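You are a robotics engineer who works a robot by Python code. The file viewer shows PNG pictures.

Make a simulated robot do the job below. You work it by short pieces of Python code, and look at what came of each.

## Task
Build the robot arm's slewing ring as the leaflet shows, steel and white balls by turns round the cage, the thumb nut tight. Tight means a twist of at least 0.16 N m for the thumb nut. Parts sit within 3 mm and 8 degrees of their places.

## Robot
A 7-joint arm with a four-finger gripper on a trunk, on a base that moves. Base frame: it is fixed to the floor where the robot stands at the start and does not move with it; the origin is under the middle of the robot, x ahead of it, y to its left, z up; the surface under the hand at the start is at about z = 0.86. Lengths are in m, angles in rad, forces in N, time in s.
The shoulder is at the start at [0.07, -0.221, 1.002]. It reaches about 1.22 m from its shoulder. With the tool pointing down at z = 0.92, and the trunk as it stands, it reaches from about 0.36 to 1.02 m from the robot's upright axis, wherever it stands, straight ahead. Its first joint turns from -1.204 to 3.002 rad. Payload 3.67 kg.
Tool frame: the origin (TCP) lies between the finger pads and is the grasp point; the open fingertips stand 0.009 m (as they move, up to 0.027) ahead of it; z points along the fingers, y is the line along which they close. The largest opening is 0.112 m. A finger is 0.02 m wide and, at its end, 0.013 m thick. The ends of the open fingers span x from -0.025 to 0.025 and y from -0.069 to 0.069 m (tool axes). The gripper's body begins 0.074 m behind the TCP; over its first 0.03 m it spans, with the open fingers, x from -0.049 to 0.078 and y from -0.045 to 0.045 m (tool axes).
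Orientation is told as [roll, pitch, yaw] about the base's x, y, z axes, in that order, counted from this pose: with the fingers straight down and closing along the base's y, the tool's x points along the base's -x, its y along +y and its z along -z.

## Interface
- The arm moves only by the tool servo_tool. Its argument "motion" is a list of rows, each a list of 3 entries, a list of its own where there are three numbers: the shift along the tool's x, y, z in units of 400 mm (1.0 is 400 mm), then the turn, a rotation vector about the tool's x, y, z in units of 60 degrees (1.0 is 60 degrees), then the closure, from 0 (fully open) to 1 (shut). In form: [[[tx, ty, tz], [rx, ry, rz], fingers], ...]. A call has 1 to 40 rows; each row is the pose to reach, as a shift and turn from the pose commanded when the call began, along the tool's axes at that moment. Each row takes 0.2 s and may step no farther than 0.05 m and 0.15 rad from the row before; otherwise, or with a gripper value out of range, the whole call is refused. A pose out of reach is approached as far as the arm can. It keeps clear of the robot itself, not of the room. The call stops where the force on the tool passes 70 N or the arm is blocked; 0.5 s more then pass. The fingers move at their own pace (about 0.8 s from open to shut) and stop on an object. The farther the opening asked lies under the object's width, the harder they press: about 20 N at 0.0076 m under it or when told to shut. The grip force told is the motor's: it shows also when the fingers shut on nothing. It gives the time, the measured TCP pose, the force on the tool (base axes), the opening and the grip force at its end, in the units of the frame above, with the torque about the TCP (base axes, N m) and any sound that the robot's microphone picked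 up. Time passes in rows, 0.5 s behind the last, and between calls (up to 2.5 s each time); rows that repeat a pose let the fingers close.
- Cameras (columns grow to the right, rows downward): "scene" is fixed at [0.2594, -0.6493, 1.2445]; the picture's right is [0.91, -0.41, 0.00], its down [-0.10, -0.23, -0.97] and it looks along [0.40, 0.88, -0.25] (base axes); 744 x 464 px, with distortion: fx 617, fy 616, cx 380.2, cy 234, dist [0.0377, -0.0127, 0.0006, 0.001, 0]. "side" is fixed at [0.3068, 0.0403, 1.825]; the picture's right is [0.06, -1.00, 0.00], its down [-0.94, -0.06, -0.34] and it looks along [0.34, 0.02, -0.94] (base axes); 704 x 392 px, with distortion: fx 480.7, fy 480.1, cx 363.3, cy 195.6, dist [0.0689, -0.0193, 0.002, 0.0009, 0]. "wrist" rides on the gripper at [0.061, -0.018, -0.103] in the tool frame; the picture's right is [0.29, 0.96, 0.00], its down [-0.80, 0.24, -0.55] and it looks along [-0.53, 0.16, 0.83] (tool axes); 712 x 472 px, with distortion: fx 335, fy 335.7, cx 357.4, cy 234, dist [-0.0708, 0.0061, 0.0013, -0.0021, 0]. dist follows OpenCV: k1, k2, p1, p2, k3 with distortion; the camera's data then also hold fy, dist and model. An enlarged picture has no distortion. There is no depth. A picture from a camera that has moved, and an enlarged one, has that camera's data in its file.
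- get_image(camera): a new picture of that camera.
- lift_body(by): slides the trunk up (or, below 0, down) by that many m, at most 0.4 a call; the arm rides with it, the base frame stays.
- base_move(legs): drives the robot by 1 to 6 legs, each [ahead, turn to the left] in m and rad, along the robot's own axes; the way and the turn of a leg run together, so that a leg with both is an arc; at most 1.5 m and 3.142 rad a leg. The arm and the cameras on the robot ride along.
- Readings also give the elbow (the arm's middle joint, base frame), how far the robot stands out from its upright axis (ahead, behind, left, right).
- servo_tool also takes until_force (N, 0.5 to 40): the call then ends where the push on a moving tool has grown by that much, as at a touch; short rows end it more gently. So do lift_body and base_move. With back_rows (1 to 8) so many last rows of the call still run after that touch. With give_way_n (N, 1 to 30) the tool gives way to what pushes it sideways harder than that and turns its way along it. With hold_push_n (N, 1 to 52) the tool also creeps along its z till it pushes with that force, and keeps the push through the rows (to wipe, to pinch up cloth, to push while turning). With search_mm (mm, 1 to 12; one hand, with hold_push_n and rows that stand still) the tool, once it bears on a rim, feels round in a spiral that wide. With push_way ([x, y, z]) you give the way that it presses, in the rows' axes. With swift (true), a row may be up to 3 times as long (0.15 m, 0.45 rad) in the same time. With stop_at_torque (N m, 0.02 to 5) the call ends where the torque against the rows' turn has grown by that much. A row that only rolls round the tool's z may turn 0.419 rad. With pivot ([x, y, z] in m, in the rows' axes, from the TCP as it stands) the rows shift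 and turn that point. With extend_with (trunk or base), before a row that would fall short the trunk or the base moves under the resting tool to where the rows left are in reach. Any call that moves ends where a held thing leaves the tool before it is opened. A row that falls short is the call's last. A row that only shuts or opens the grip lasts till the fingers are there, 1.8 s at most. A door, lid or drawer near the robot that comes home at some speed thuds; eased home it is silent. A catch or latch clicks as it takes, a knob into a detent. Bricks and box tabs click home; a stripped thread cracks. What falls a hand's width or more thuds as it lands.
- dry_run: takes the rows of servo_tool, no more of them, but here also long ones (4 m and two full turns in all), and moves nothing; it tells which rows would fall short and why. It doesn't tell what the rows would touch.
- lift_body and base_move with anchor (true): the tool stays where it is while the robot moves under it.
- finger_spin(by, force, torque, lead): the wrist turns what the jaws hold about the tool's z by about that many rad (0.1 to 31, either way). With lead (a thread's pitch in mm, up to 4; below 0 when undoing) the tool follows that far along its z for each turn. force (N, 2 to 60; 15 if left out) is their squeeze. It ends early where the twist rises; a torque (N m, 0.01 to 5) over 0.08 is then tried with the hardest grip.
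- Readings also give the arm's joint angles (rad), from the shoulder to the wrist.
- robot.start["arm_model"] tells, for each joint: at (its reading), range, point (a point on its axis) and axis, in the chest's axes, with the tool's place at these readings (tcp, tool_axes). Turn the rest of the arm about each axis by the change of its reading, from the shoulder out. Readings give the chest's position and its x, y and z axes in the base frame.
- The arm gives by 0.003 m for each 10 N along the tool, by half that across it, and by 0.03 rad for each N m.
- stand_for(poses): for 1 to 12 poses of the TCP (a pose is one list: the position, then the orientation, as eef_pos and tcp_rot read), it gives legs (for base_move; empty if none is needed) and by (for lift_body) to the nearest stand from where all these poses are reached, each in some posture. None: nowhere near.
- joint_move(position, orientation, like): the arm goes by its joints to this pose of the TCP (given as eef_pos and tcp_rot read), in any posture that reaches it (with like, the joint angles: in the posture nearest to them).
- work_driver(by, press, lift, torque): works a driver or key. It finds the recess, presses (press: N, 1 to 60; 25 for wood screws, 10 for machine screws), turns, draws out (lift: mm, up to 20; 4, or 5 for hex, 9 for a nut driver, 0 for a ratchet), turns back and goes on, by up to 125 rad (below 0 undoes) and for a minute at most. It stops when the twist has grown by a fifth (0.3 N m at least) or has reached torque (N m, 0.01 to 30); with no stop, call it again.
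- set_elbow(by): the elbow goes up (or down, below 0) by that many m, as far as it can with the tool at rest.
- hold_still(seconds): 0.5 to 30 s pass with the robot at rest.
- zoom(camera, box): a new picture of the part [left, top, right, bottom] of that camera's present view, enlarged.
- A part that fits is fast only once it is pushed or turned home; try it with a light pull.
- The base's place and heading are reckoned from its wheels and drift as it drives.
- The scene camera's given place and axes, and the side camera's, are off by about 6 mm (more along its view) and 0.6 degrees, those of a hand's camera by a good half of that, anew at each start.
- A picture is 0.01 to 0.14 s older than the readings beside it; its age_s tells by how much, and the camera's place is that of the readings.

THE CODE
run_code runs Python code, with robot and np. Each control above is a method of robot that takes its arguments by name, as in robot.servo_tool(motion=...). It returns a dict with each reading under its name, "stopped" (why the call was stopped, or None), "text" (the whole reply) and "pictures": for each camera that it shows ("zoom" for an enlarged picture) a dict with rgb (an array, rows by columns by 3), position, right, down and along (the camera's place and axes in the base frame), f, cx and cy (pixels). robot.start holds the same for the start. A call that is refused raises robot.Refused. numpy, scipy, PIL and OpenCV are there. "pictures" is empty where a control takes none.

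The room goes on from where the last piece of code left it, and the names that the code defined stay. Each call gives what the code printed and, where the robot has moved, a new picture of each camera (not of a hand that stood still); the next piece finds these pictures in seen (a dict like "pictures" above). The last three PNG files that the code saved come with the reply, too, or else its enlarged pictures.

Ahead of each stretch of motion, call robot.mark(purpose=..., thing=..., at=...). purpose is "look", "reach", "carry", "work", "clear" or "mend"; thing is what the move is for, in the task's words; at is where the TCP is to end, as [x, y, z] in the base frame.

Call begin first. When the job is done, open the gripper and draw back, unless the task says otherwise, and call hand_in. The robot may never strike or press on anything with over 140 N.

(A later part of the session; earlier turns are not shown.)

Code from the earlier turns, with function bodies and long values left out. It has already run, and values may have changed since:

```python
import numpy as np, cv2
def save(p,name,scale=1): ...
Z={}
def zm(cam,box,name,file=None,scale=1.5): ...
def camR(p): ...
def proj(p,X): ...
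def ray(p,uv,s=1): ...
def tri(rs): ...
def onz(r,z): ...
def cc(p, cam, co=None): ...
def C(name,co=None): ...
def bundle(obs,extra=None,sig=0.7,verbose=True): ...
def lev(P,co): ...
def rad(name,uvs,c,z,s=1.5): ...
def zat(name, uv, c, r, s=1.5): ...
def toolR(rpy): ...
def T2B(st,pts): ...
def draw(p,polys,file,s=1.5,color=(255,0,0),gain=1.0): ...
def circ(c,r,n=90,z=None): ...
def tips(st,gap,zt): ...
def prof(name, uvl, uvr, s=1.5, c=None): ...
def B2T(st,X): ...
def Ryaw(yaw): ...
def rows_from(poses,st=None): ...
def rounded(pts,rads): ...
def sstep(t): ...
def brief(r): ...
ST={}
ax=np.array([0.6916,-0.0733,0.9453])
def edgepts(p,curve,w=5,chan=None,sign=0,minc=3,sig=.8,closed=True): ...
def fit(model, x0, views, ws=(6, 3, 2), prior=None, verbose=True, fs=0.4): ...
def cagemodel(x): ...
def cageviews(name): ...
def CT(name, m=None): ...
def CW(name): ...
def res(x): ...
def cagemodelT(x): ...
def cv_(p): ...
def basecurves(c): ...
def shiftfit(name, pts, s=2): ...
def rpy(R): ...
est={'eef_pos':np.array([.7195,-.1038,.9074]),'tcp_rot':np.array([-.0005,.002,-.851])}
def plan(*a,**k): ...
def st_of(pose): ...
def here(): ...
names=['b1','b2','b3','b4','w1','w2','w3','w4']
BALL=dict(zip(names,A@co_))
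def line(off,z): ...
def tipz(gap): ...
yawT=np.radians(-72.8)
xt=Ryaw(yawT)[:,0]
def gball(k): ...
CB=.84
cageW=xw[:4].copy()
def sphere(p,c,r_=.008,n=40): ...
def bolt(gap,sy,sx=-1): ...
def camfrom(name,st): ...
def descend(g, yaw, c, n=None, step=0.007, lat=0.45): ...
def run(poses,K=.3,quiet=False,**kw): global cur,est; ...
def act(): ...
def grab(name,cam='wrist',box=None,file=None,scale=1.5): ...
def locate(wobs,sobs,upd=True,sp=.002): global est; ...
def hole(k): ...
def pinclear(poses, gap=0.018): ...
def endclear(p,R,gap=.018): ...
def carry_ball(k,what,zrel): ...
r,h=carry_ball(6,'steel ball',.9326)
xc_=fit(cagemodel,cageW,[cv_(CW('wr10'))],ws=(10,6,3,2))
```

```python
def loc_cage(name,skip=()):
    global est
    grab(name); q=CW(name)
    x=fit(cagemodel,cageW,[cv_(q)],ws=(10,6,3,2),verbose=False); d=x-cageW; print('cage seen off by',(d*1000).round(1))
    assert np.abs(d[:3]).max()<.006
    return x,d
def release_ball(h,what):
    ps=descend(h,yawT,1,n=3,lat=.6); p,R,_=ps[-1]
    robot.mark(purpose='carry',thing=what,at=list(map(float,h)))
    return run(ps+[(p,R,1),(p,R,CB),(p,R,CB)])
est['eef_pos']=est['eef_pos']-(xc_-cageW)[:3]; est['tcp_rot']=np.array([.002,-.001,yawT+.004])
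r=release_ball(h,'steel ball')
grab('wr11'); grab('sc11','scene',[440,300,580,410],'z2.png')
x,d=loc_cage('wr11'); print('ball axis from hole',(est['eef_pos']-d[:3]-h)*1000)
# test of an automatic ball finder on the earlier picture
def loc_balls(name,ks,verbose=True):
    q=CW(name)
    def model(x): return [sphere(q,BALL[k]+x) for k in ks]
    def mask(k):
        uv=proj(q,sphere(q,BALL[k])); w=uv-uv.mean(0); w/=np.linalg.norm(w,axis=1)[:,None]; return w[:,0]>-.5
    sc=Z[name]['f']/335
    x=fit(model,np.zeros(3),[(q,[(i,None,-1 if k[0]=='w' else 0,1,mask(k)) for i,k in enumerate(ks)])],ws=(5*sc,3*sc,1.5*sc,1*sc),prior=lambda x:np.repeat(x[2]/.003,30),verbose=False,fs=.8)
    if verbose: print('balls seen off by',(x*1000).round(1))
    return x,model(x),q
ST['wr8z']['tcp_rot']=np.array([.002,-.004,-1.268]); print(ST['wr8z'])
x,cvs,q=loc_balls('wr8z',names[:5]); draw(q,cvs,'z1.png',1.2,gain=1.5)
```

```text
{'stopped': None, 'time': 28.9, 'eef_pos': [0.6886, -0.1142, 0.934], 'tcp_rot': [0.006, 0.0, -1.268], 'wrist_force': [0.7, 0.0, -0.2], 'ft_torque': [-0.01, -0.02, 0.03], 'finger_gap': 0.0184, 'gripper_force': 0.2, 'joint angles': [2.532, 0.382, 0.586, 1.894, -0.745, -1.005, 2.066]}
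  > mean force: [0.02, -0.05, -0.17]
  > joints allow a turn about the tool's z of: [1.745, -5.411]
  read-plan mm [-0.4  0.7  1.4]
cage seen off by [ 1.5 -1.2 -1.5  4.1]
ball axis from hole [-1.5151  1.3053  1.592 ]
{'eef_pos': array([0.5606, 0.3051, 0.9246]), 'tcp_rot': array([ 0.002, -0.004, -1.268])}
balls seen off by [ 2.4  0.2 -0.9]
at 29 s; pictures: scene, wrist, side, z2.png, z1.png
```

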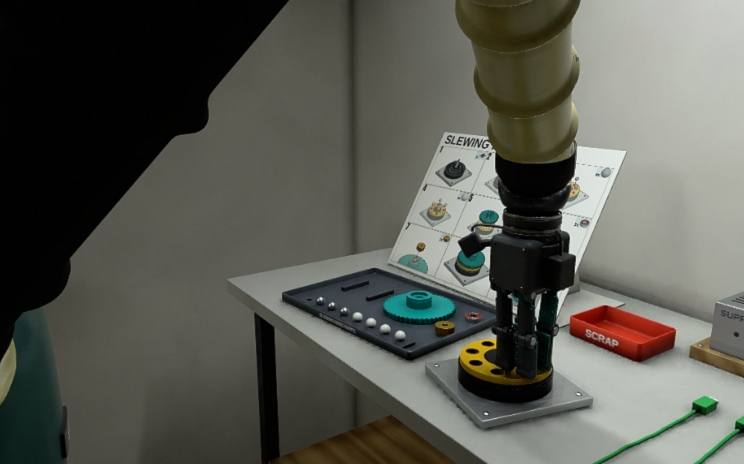

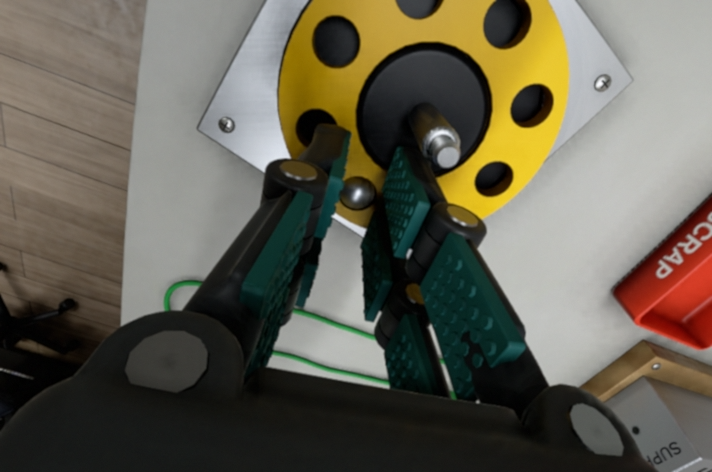

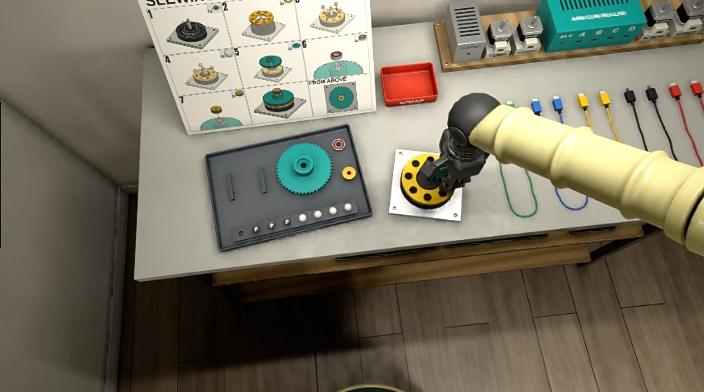

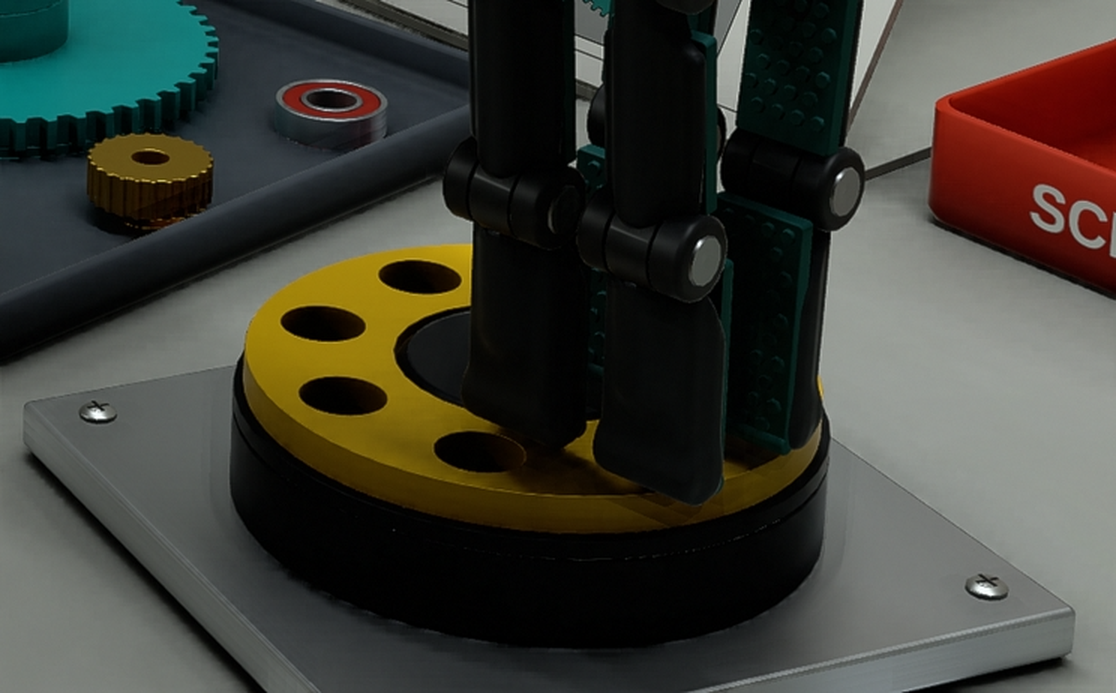

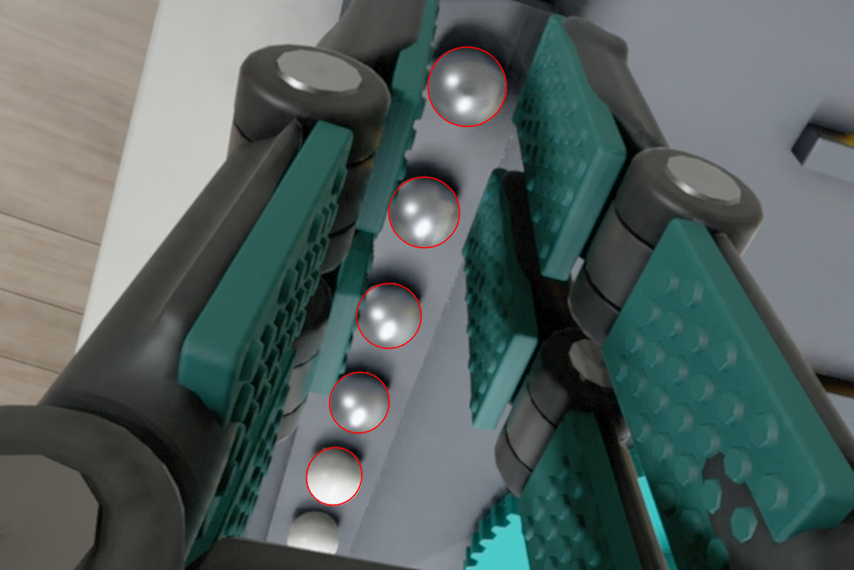

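```python
est['eef_pos']=est['eef_pos']-.7*d[:3]
def brief(r):
    print({k:r.get(k) for k in('stopped','time','eef_pos','tcp_rot','wrist_force','finger_gap','gripper_force')})
    known=('time','eef_pos','tcp_rot','wrist_force','ft_torque','finger_gap','gripper_force','joint','elbow','trunk travel','robot x','stands out','chest','mean force')
    for l in r['text'].split('\n'):
        if not l.startswith(known): print('  >',l)
def reach_ball(k,what):
    global est
    g=gball(k); p,R=here(); lim=min(.0145,endclear(p,R)-.0007)
    for top in np.arange(.965,1.03,.005):
        ps=plan([[p[0],p[1],top],[g[0],g[1],.96],g+[0,0,.022]],yawT,CB,rad_=.04 if top<.98 else .035)
        if pinclear(ps)>lim: break
    else: raise Exception('pin')
    print(len(ps),'top',top,'pin clearance',pinclear(ps))
    robot.mark(purpose='reach',thing=what,at=list(map(float,g)))
    r=run(ps+ps[-1:]); assert not r['stopped']
    n='wr_'+k; grab(n,'wrist',[270,140,420,380]); i=names.index(k)
    x,cvs,q=loc_balls(n,names[i:i+5]); draw(q,cvs,'z1.png',1,gain=1.5)
    return g,x
def pinch_ball(k,g,x,what):
    global est
    assert np.abs(x).max()<.0045
    est['eef_pos']=est['eef_pos']-x*[.85,.85,.5]
    r=run(descend(g,yawT,CB,n=4),until_force=4); assert not r['stopped']
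    p,R=here(); r=run([(p,R,1),(p,R,1)])
    assert .0105<r['finger_gap']<.0135
    n='wr_g'+k; grab(n,'wrist',[290,130,440,260]); q=CT(n); draw(q,[sphere(q,np.array([0,0,.0218]))],'z2.png',1,gain=1.5)
g,x=reach_ball('b2','steel ball')
pinch_ball('b2',g,x,'steel ball')
```

```text
17 top 1.0150000000000001 pin clearance 0.010595875194735519
{'stopped': None, 'time': 32.7, 'eef_pos': [0.5708, 0.2749, 0.9226], 'tcp_rot': [0.005, 0.0, -1.268], 'wrist_force': [-0.2, -0.1, -0.1], 'finger_gap': 0.0184, 'gripper_force': 0.2}
  read-plan mm [0.1 0.2 0.6]
balls seen off by [ 1.1 -0.1 -0.6]
{'stopped': None, 'time': 34.2, 'eef_pos': [0.5735, 0.2734, 0.8991], 'tcp_rot': [0.005, -0.003, -1.267], 'wrist_force': [-0.3, -0.2, -1.2], 'finger_gap': 0.0184, 'gripper_force': 0.0}
  read-plan mm [ 2.8 -1.3 -0.9]
{'stopped': None, 'time': 34.9, 'eef_pos': [0.5736, 0.2734, 0.899], 'tcp_rot': [0.003, -0.001, -1.267], 'wrist_force': [-0.6, 0.3, 0.7], 'finger_gap': 0.012, 'gripper_force': 19.9}
  read-plan mm [ 2.7 -1.1 -0.9]
at 35 s; pictures: scene, wrist, side, z1.png, z2.png
```

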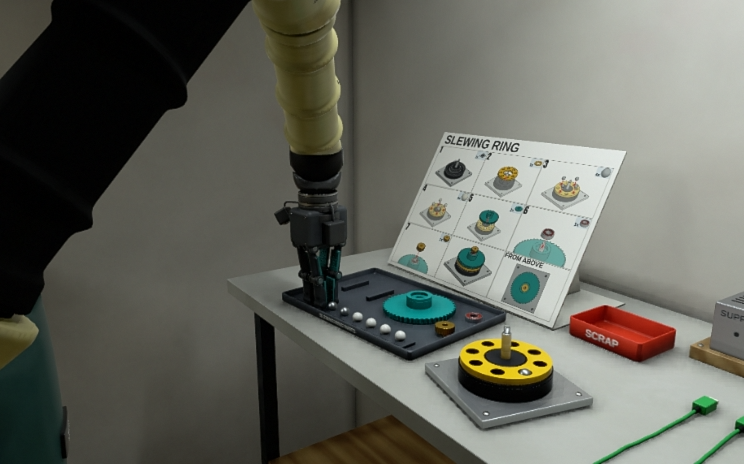

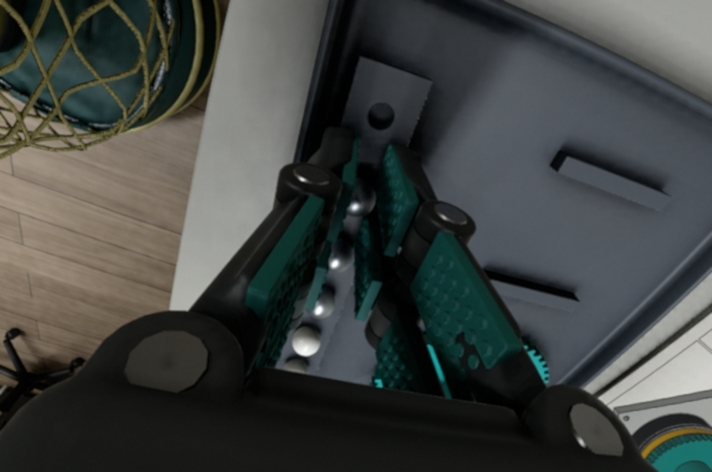

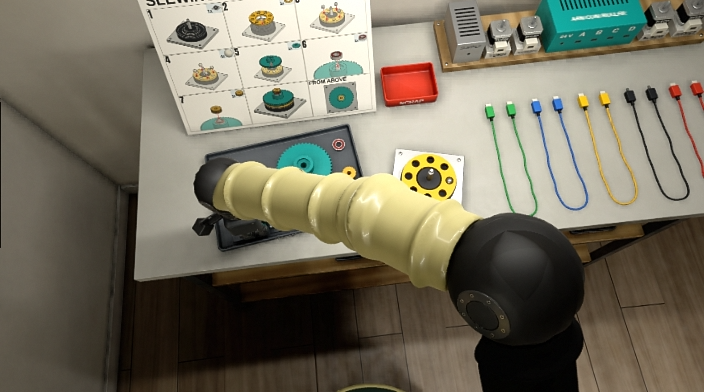

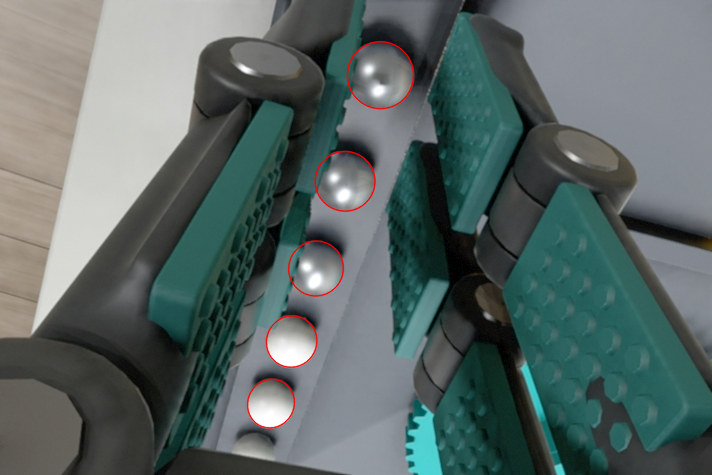

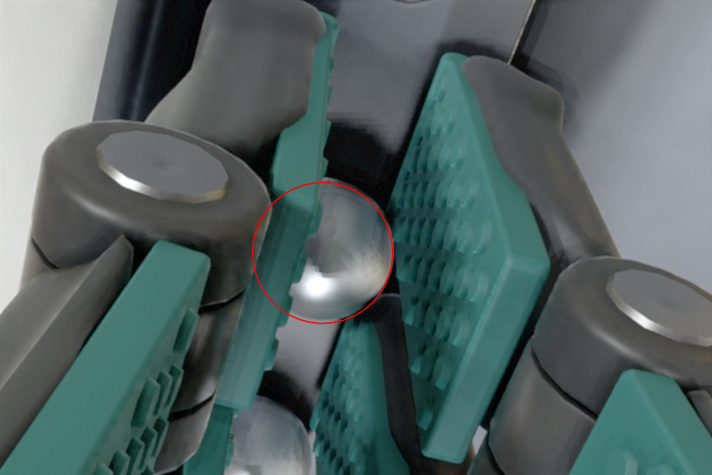

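```python
def place_ball(k,what,zrel):
    global est
    r,h=carry_ball(k,what,zrel); assert not r['stopped'] and r['finger_gap']>.0105
    x,d=loc_cage('wr_h%d'%k); draw(CW('wr_h%d'%k),cagemodel(x),'z1.png',1,gain=1.3)
    a=x[3]+np.radians(45)*k; seenh=x[:3]+.042*np.array([np.cos(a),np.sin(a),0]); e=seenh-hole(k)
    est['eef_pos']=est['eef_pos']-e*[.75,.75,.5]
    r=release_ball(h,what)
    x,d=loc_cage('wr_r%d'%k); print('ball axis from hole',((est['eef_pos']-d[:3]-h)*1000).round(1))
    est['eef_pos']=est['eef_pos']-.7*d[:3]
place_ball(0,'steel ball',.9326)
```

```text
16 top 0.99 pin clearance 0.01539105935842687
{'stopped': None, 'time': 38.5, 'eef_pos': [0.7339, -0.0752, 0.943], 'tcp_rot': [-0.003, 0.001, -1.268], 'wrist_force': [-0.5, 0.7, 0.3], 'finger_gap': 0.012, 'gripper_force': 19.7}
  read-plan mm [ 0.2  0.5 -1.6]
cage seen off by [-1.   0.1 -0.5  2.1]
{'stopped': None, 'time': 40.0, 'eef_pos': [0.7348, -0.076, 0.9318], 'tcp_rot': [0.0, 0.0, -1.269], 'wrist_force': [0.0, 0.3, 0.7], 'finger_gap': 0.0179, 'gripper_force': 0.1}
  read-plan mm [ 1.1 -0.3 -0.8]
cage seen off by [-0.8  0.7 -0.1  1.3]
ball axis from hole [ 1.  -0.7 -0. ]
at 40 s; pictures: scene, wrist, side, z1.png
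```

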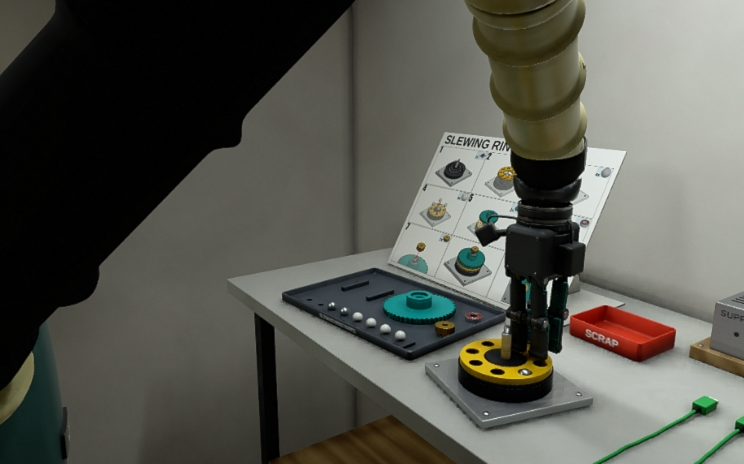

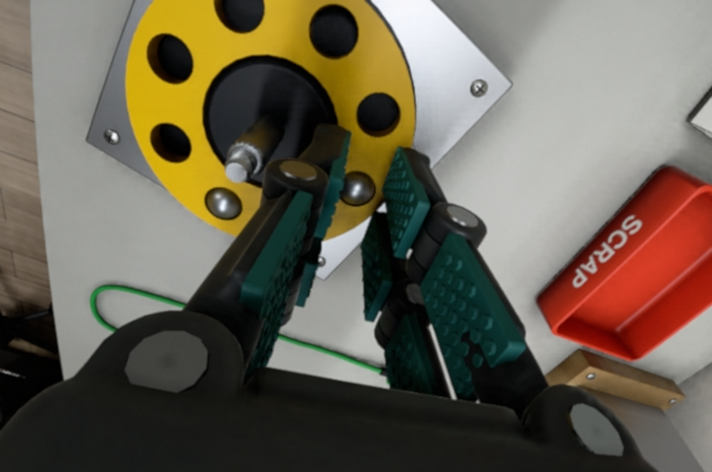

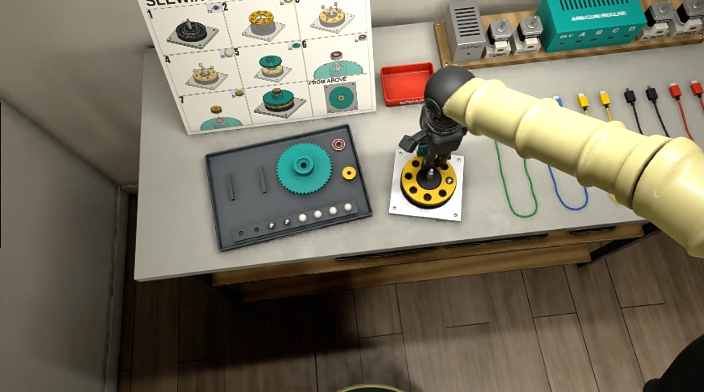

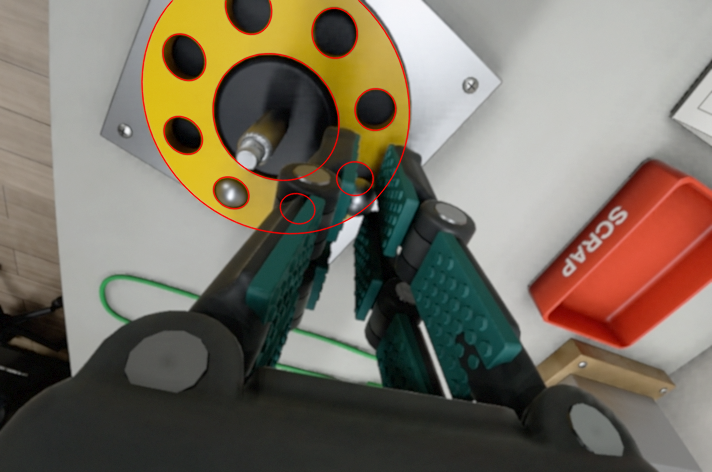

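```python
g,x=reach_ball('b3','steel ball')
pinch_ball('b3',g,x,'steel ball')
place_ball(4,'steel ball',.9326)
```

```text
15 top 0.99 pin clearance 0.015179921399492553
{'stopped': None, 'time': 43.5, 'eef_pos': [0.5809, 0.2444, 0.9219], 'tcp_rot': [0.0, 0.0, -1.269], 'wrist_force': [0.8, -0.2, -0.1], 'finger_gap': 0.0179, 'gripper_force': 0.0}
  read-plan mm [ 0.7  0.4 -0.1]
balls seen off by [ 1.1 -0.1 -0.9]
{'stopped': None, 'time': 44.8, 'eef_pos': [0.5809, 0.2443, 0.8976], 'tcp_rot': [0.0, 0.0, -1.269], 'wrist_force': [-0.2, 0.0, -0.7], 'finger_gap': 0.0179, 'gripper_force': 0.0}
  read-plan mm [ 0.7  0.3 -2.4]
{'stopped': None, 'time': 45.6, 'eef_pos': [0.5812, 0.2441, 0.8974], 'tcp_rot': [0.0, 0.0, -1.269], 'wrist_force': [0.2, 0.1, -0.4], 'finger_gap': 0.0119, 'gripper_force': 20.0}
  read-plan mm [ 1.   0.  -2.4]
13 top 0.965 pin clearance 0.01597536460159412
{'stopped': None, 'time': 48.7, 'eef_pos': [0.6511, -0.0702, 0.9434], 'tcp_rot': [-0.002, 0.001, -1.267], 'wrist_force': [0.6, -0.3, -0.3], 'finger_gap': 0.0119, 'gripper_force': 20.1}
  read-plan mm [ 1.2 -0.  -1.2]
cage seen off by [-0.4  0.7 -0.4  1.8]
{'stopped': None, 'time': 50.1, 'eef_pos': [0.6492, -0.069, 0.9319], 'tcp_rot': [-0.004, 0.0, -1.267], 'wrist_force': [0.2, 0.9, -0.7], 'finger_gap': 0.0179, 'gripper_force': 0.1}
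  read-plan mm [-0.7  1.2 -0.7]
cage seen off by [ 1.  -0.1 -0.5  5.8]
ball axis from hole [-1.   0.3  0.4]
at 50 s; pictures: scene, wrist, side, z2.png, z1.png
```

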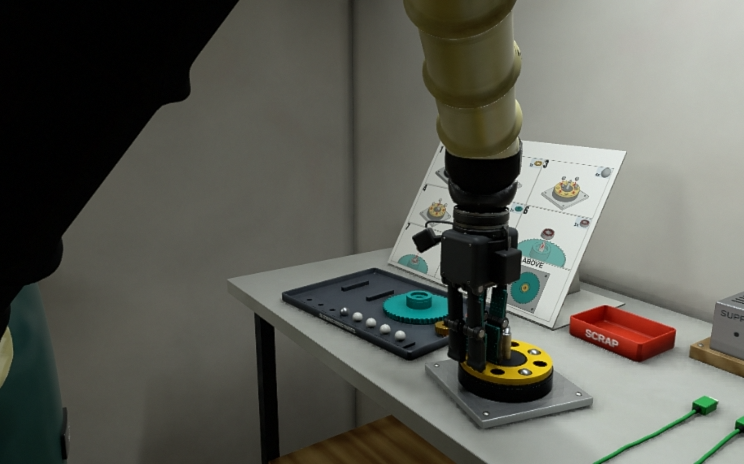

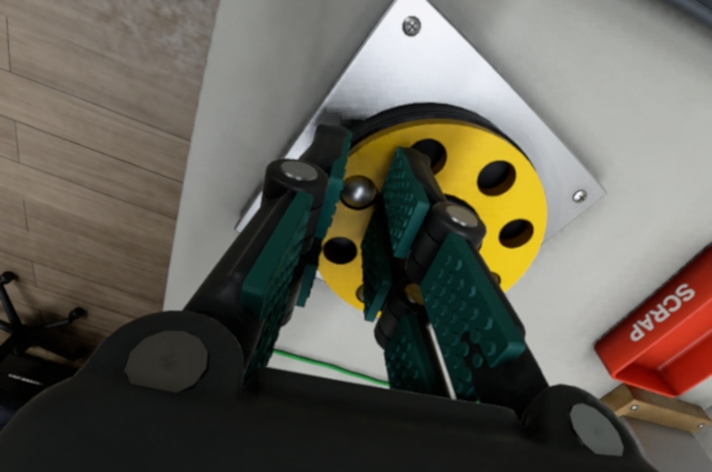

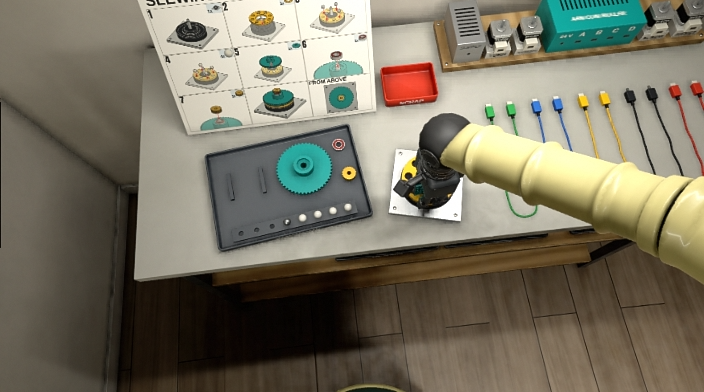

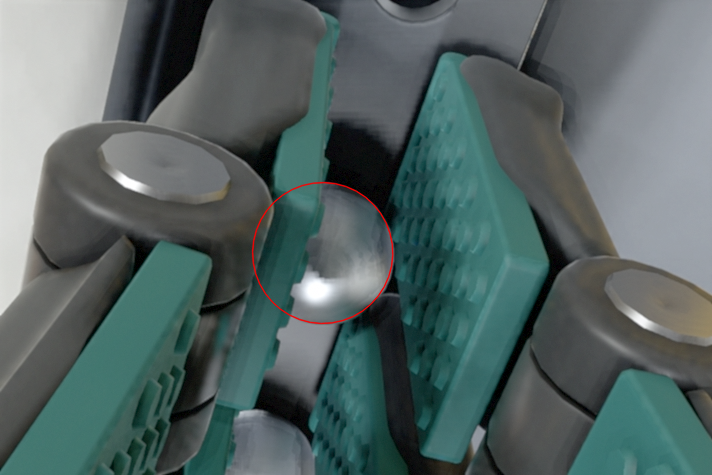

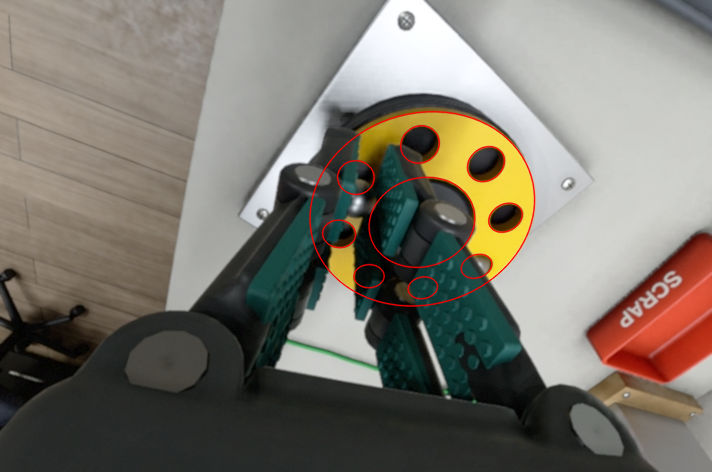

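```python
g,x=reach_ball('b4','steel ball')
pinch_ball('b4',g,x,'steel ball')
place_ball(2,'steel ball',.9326)
grab('sc12','scene',[440,300,580,410],'z2.png',1.2)
```

```text
11 top 0.965 pin clearance 0.016566270272541542
{'stopped': None, 'time': 52.7, 'eef_pos': [0.5901, 0.2133, 0.9201], 'tcp_rot': [-0.004, 0.0, -1.267], 'wrist_force': [-0.3, 0.7, -0.1], 'finger_gap': 0.0179, 'gripper_force': 0.2}
  read-plan mm [ 0.4 -0.1 -1.9]
balls seen off by [ 1.8  0.7 -1.4]
{'stopped': None, 'time': 54.0, 'eef_pos': [0.5913, 0.2144, 0.8979], 'tcp_rot': [-0.004, 0.0, -1.267], 'wrist_force': [0.5, 0.5, -0.1], 'finger_gap': 0.0179, 'gripper_force': 0.1}
  read-plan mm [ 1.6  1.  -2.1]
{'stopped': None, 'time': 54.8, 'eef_pos': [0.5897, 0.2146, 0.8983], 'tcp_rot': [-0.004, 0.0, -1.267], 'wrist_force': [0.7, -1.5, 0.1], 'finger_gap': 0.0122, 'gripper_force': 19.9}
  read-plan mm [-0.1  1.1 -1.5]
11 top 0.965 pin clearance 0.01300131300265481
{'stopped': None, 'time': 57.4, 'eef_pos': [0.6969, -0.0286, 0.944], 'tcp_rot': [-0.004, 0.0, -1.267], 'wrist_force': [0.1, -0.7, -0.7], 'finger_gap': 0.0122, 'gripper_force': 19.6}
  read-plan mm [ 2.3  2.4 -0.6]
cage seen off by [-0.7  0.3 -0.8  9.3]
{'stopped': None, 'time': 58.9, 'eef_pos': [0.6943, -0.0315, 0.933], 'tcp_rot': [-0.004, 0.002, -1.267], 'wrist_force': [0.0, -0.8, 0.1], 'finger_gap': 0.018, 'gripper_force': 0.1}
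  read-plan mm [-0.3 -0.5  0.4]
cage seen off by [ 0.8  0.7 -0.2  4.3]
ball axis from hole [-0.8 -0.8  0.2]
at 59 s; pictures: scene, wrist, side, z1.png, z2.png
```

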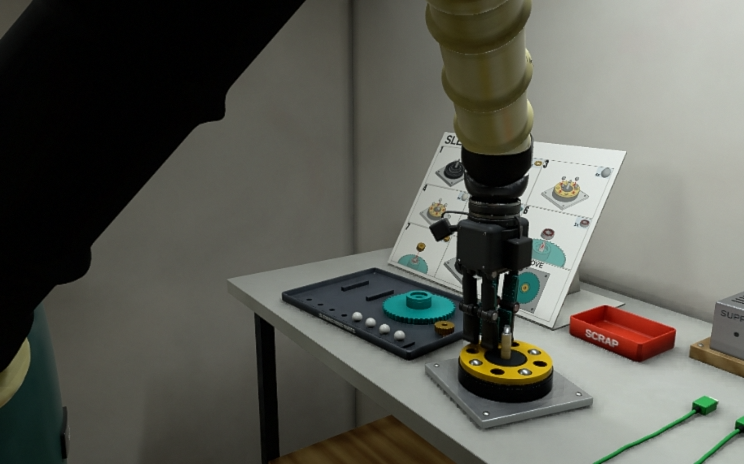

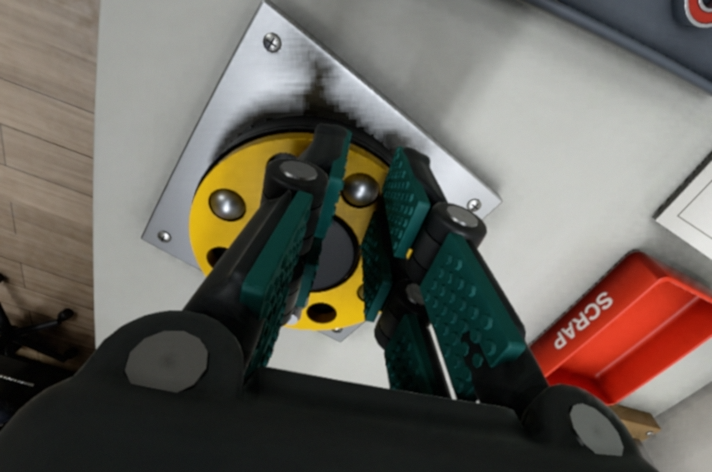

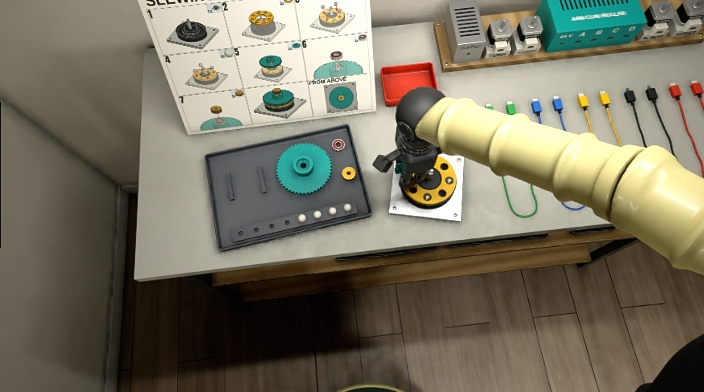

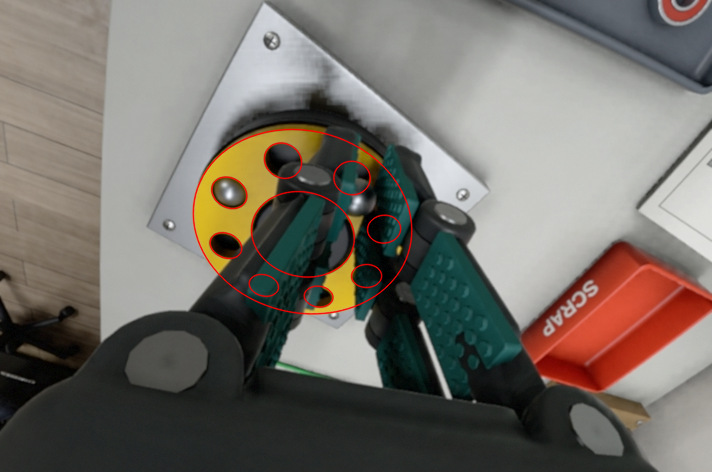

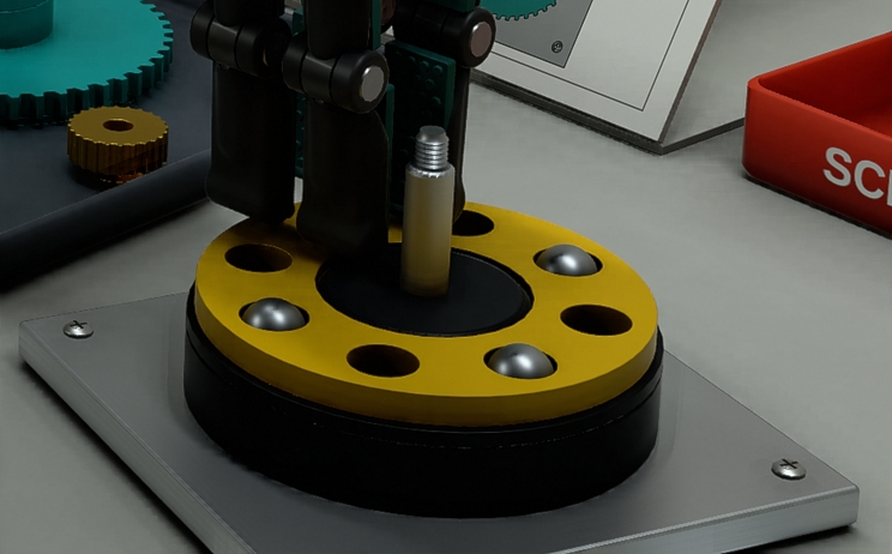

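```python
g,x=reach_ball('w1','white ball')
pinch_ball('w1',g,x,'white ball')
place_ball(7,'white ball',.9352)
```

```text
10 top 0.965 pin clearance 0.012645943443661895
{'stopped': None, 'time': 61.5, 'eef_pos': [0.5974, 0.1839, 0.921], 'tcp_rot': [0.001, 0.001, -1.268], 'wrist_force': [0.4, 0.9, -0.7], 'finger_gap': 0.018, 'gripper_force': 0.0}
  read-plan mm [-1.8  1.2 -1. ]
balls seen off by [1.3 2.  0. ]
{'stopped': None, 'time': 62.9, 'eef_pos': [0.6014, 0.1847, 0.9005], 'tcp_rot': [0.001, 0.001, -1.268], 'wrist_force': [0.7, 0.3, 0.0], 'finger_gap': 0.018, 'gripper_force': 0.0}
  read-plan mm [2.2 2.  0.5]
{'stopped': None, 'time': 63.6, 'eef_pos': [0.6014, 0.1845, 0.9003], 'tcp_rot': [0.001, 0.001, -1.268], 'wrist_force': [-0.1, -0.6, -0.3], 'finger_gap': 0.0121, 'gripper_force': 19.9}
  read-plan mm [2.  1.6 0.2]
14 top 1.0150000000000001 pin clearance 0.011183022353701846
{'stopped': None, 'time': 66.9, 'eef_pos': [0.7195, -0.1028, 0.947], 'tcp_rot': [0.001, 0.003, -1.268], 'wrist_force': [-0.8, 0.5, -0.1], 'finger_gap': 0.0121, 'gripper_force': 20.1}
  read-plan mm [ 0.   1.7 -0.2]
cage seen off by [ 0.2 -0.5 -0.5  1.4]
{'stopped': None, 'time': 68.4, 'eef_pos': [0.7208, -0.1044, 0.9359], 'tcp_rot': [0.002, 0.001, -1.278], 'wrist_force': [0.1, 0.3, -0.5], 'finger_gap': 0.0181, 'gripper_force': 0.1}
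  read-plan mm [1.3 0.1 0.7]
cage seen off by [-0.4 -0.2 -0.7 -0.3]
ball axis from hole [0.6 0.2 0.7]
at 68 s; pictures: scene, wrist, side, z2.png, z1.png
```

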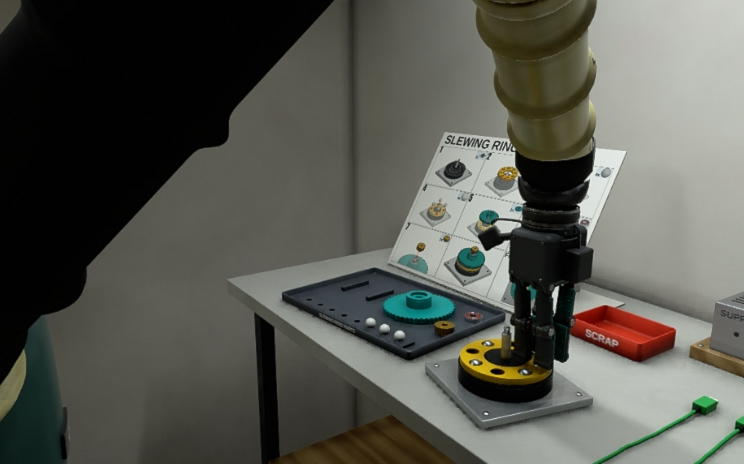

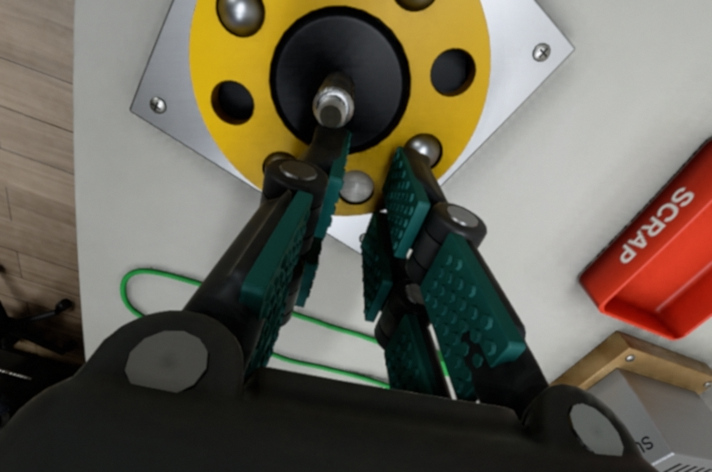

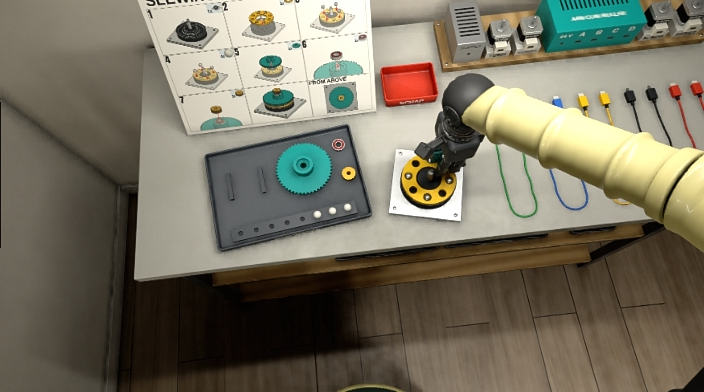

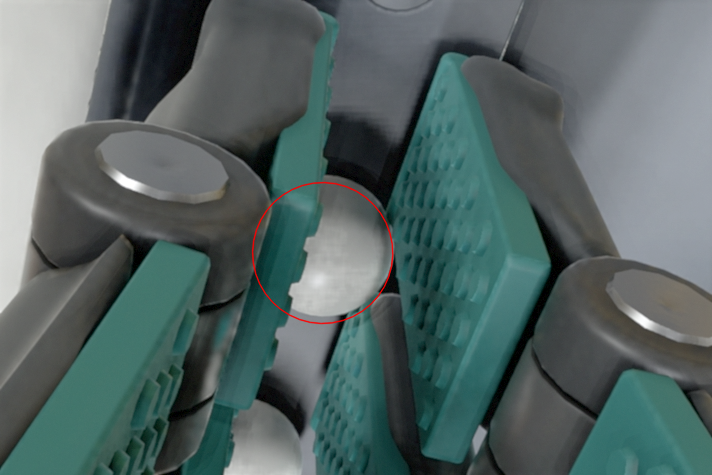

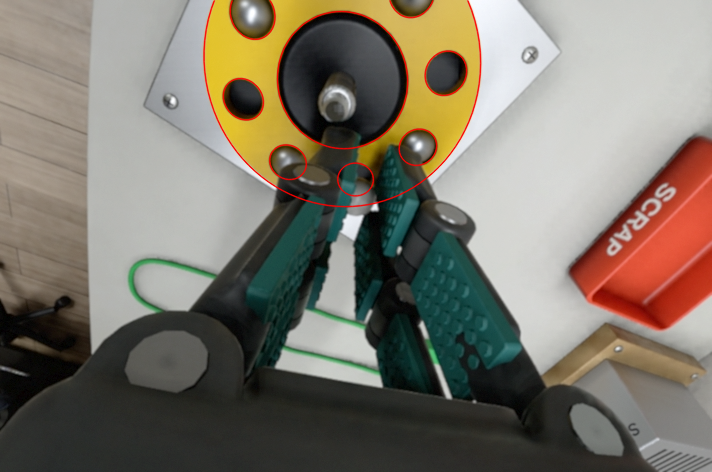

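```python
def remeasure():
    grab('si_b2','side',[228,195,365,245]); grab('sc_b2','scene',[275,255,425,350])
    out={}
    for k in rest:
        v=[(C('si_b2'),[(0,None,-1,2,None)]),(C('sc_b2'),[(1,None,-1,2,None)])]
        x=fit(lambda x:[sphere(C('si_b2'),x),sphere(C('sc_b2'),x)],BALL[k],v,ws=(10,5,2),verbose=False)
        v=[(C('side_balls'),[(0,None,-1,2,None)]),(C('sc_balls'),[(1,None,-1,2,None)])]
        x0=fit(lambda x:[sphere(C('si_b2'),x),sphere(C('sc_b2'),x)],B0[k],v,ws=(10,5,2),verbose=False)
        print(k,'moved mm',((x-x0)*1000).round(1)); out[k]=x-x0
    return out
B0={k:v.copy() for k,v in BALL.items()}; rest=['w2','w3','w4']
mv=remeasure()
for k in rest: BALL[k]=B0[k]+mv[k]*[1,1,0]
save(np.dstack([Z['side_balls']['rgb'][...,1],Z['si_b2']['rgb'][...,1],Z['si_b2']['rgb'][...,1]]),'z1.png',1.3)
```

```text
w2 moved mm [-0.4  1.3  0. ]
w3 moved mm [-0.5  1.3  0. ]
w4 moved mm [-0.7  1.2  0. ]
at 68 s; pictures: z1.png
```

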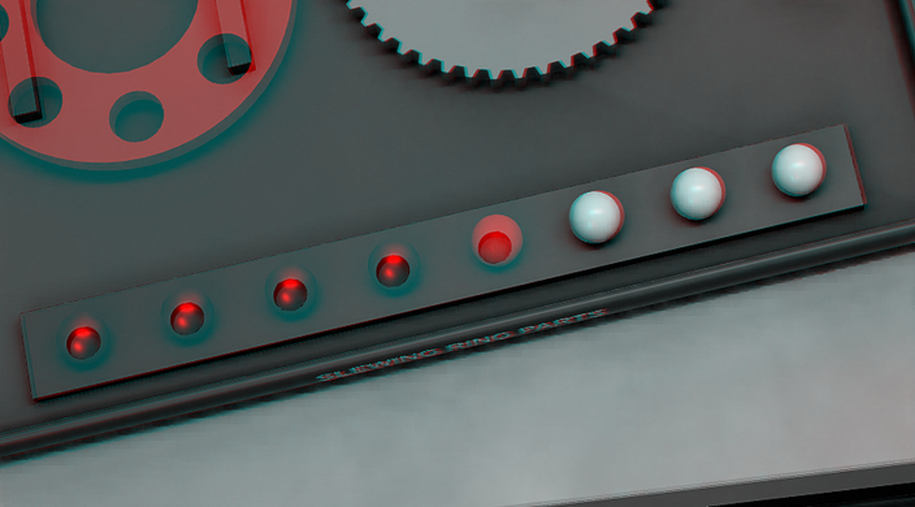

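```python
def gball(k): 
    g=BALL[k]+.0001*xt; g[2]=.8775-.0043+tipz(.012); return g
g,x=reach_ball('w2','white ball')
pinch_ball('w2',g,x,'white ball')
place_ball(5,'white ball',.9352)
```

```text
13 top 1.0150000000000001 pin clearance 0.011173179025839973
{'stopped': None, 'time': 71.5, 'eef_pos': [0.6095, 0.1531, 0.9202], 'tcp_rot': [0.002, 0.001, -1.278], 'wrist_force': [-0.3, -0.2, -0.7], 'finger_gap': 0.0182, 'gripper_force': 0.0}
  read-plan mm [ 1.1 -0.  -1.5]
balls seen off by [ 1.  -0.4 -0.7]
{'stopped': None, 'time': 72.9, 'eef_pos': [0.6103, 0.1535, 0.8983], 'tcp_rot': [0.002, 0.001, -1.278], 'wrist_force': [0.2, 0.7, 0.0], 'finger_gap': 0.0182, 'gripper_force': 0.1}
  read-plan mm [ 1.9  0.4 -1.4]
{'stopped': None, 'time': 73.7, 'eef_pos': [0.6106, 0.1535, 0.8982], 'tcp_rot': [0.003, 0.001, -1.27], 'wrist_force': [0.6, 0.0, 1.1], 'finger_gap': 0.012, 'gripper_force': 20.4}
  read-plan mm [ 2.   0.3 -1.4]
12 top 0.995 pin clearance 0.015511545118625052
{'stopped': None, 'time': 76.6, 'eef_pos': [0.6624, -0.1, 0.9473], 'tcp_rot': [0.003, 0.001, -1.27], 'wrist_force': [0.3, -0.6, 0.2], 'finger_gap': 0.012, 'gripper_force': 20.2}
  read-plan mm [2.2 0.6 0.1]
cage seen off by [-0.1  0.6  0.3 -3.4]
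{'stopped': None, 'time': 78.1, 'eef_pos': [0.6607, -0.1012, 0.9333], 'tcp_rot': [0.001, 0.001, -1.27], 'wrist_force': [-0.3, 0.0, -0.8], 'finger_gap': 0.018, 'gripper_force': 0.1}
  read-plan mm [ 0.5 -0.6 -1.9]
cage seen off by [ 0.3  0.7  0.7 -1.7]
ball axis from hole [-0.2 -0.8 -0.9]
at 78 s; pictures: scene, wrist, side, z2.png, z1.png
```

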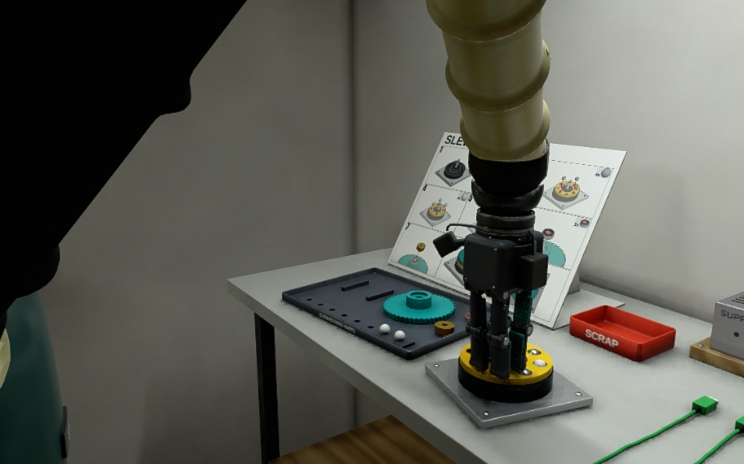

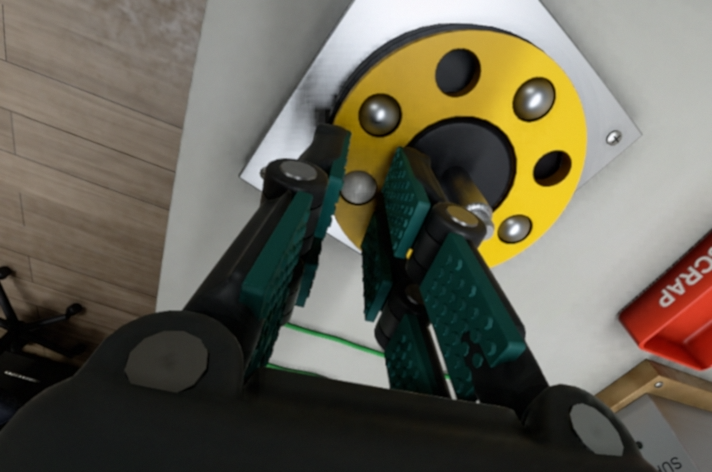

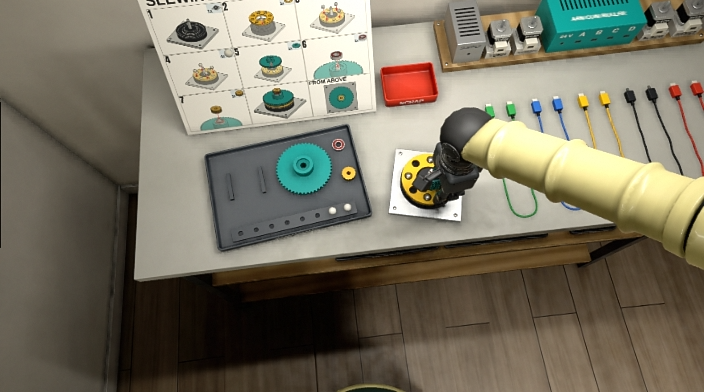

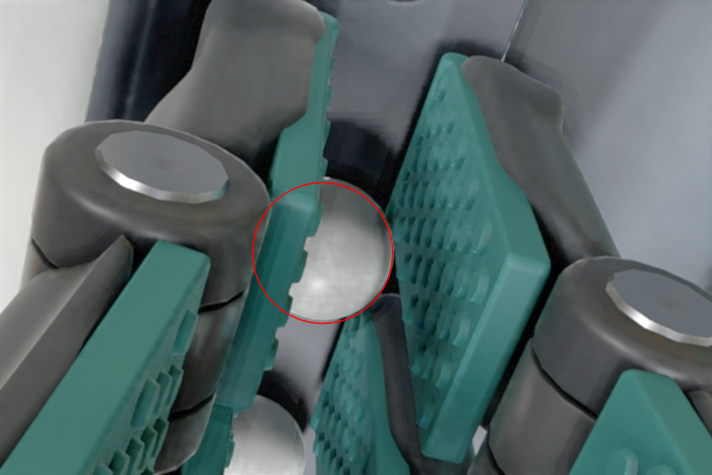

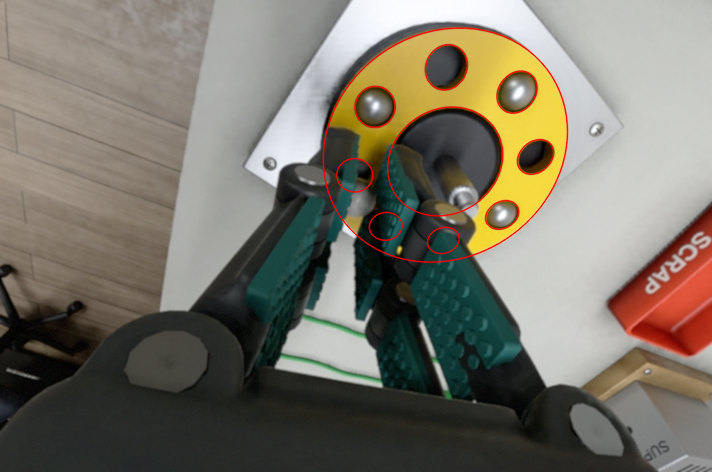

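```python
g,x=reach_ball('w3','white ball')
pinch_ball('w3',g,x,'white ball')
place_ball(1,'white ball',.9352)
```

```text
10 top 0.995 pin clearance 0.015875989819047368
{'stopped': None, 'time': 80.6, 'eef_pos': [0.6177, 0.1243, 0.9223], 'tcp_rot': [0.001, 0.001, -1.27], 'wrist_force': [-0.6, 0.1, -0.2], 'finger_gap': 0.018, 'gripper_force': 0.0}
  read-plan mm [-0.   1.9  0.6]
balls seen off by [ 0.8  0.6 -0.9]
{'stopped': None, 'time': 82.0, 'eef_pos': [0.6187, 0.1217, 0.8994], 'tcp_rot': [0.001, 0.001, -1.27], 'wrist_force': [0.0, -0.3, -0.2], 'finger_gap': 0.018, 'gripper_force': 0.1}
  read-plan mm [ 1.  -0.7 -0.3]
{'stopped': None, 'time': 82.9, 'eef_pos': [0.6183, 0.1221, 0.8992], 'tcp_rot': [0.001, 0.001, -1.27], 'wrist_force': [-0.1, 0.2, -0.3], 'finger_gap': 0.0121, 'gripper_force': 19.7}
  read-plan mm [ 0.5 -0.3 -0.5]
10 top 0.995 pin clearance 0.014723880105119744
{'stopped': None, 'time': 85.5, 'eef_pos': [0.7248, -0.0454, 0.9458], 'tcp_rot': [0.001, 0.001, -1.27], 'wrist_force': [0.4, 0.7, 0.0], 'finger_gap': 0.0121, 'gripper_force': 20.0}
  read-plan mm [ 1.4 -0.1 -1.4]
cage seen off by [ 1.4  1.1 -0.2 -1.5]
{'stopped': None, 'time': 87.0, 'eef_pos': [0.7232, -0.0434, 0.9345], 'tcp_rot': [0.001, 0.001, -1.27], 'wrist_force': [0.2, -0.4, -0.3], 'finger_gap': 0.0183, 'gripper_force': 0.0}
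  read-plan mm [-0.2  1.9 -0.7]
cage seen off by [-0.4 -0.5 -1.4 -1.5]
ball axis from hole [0.4 0.7 1.4]
at 87 s; pictures: scene, wrist, side, z2.png, z1.png
```

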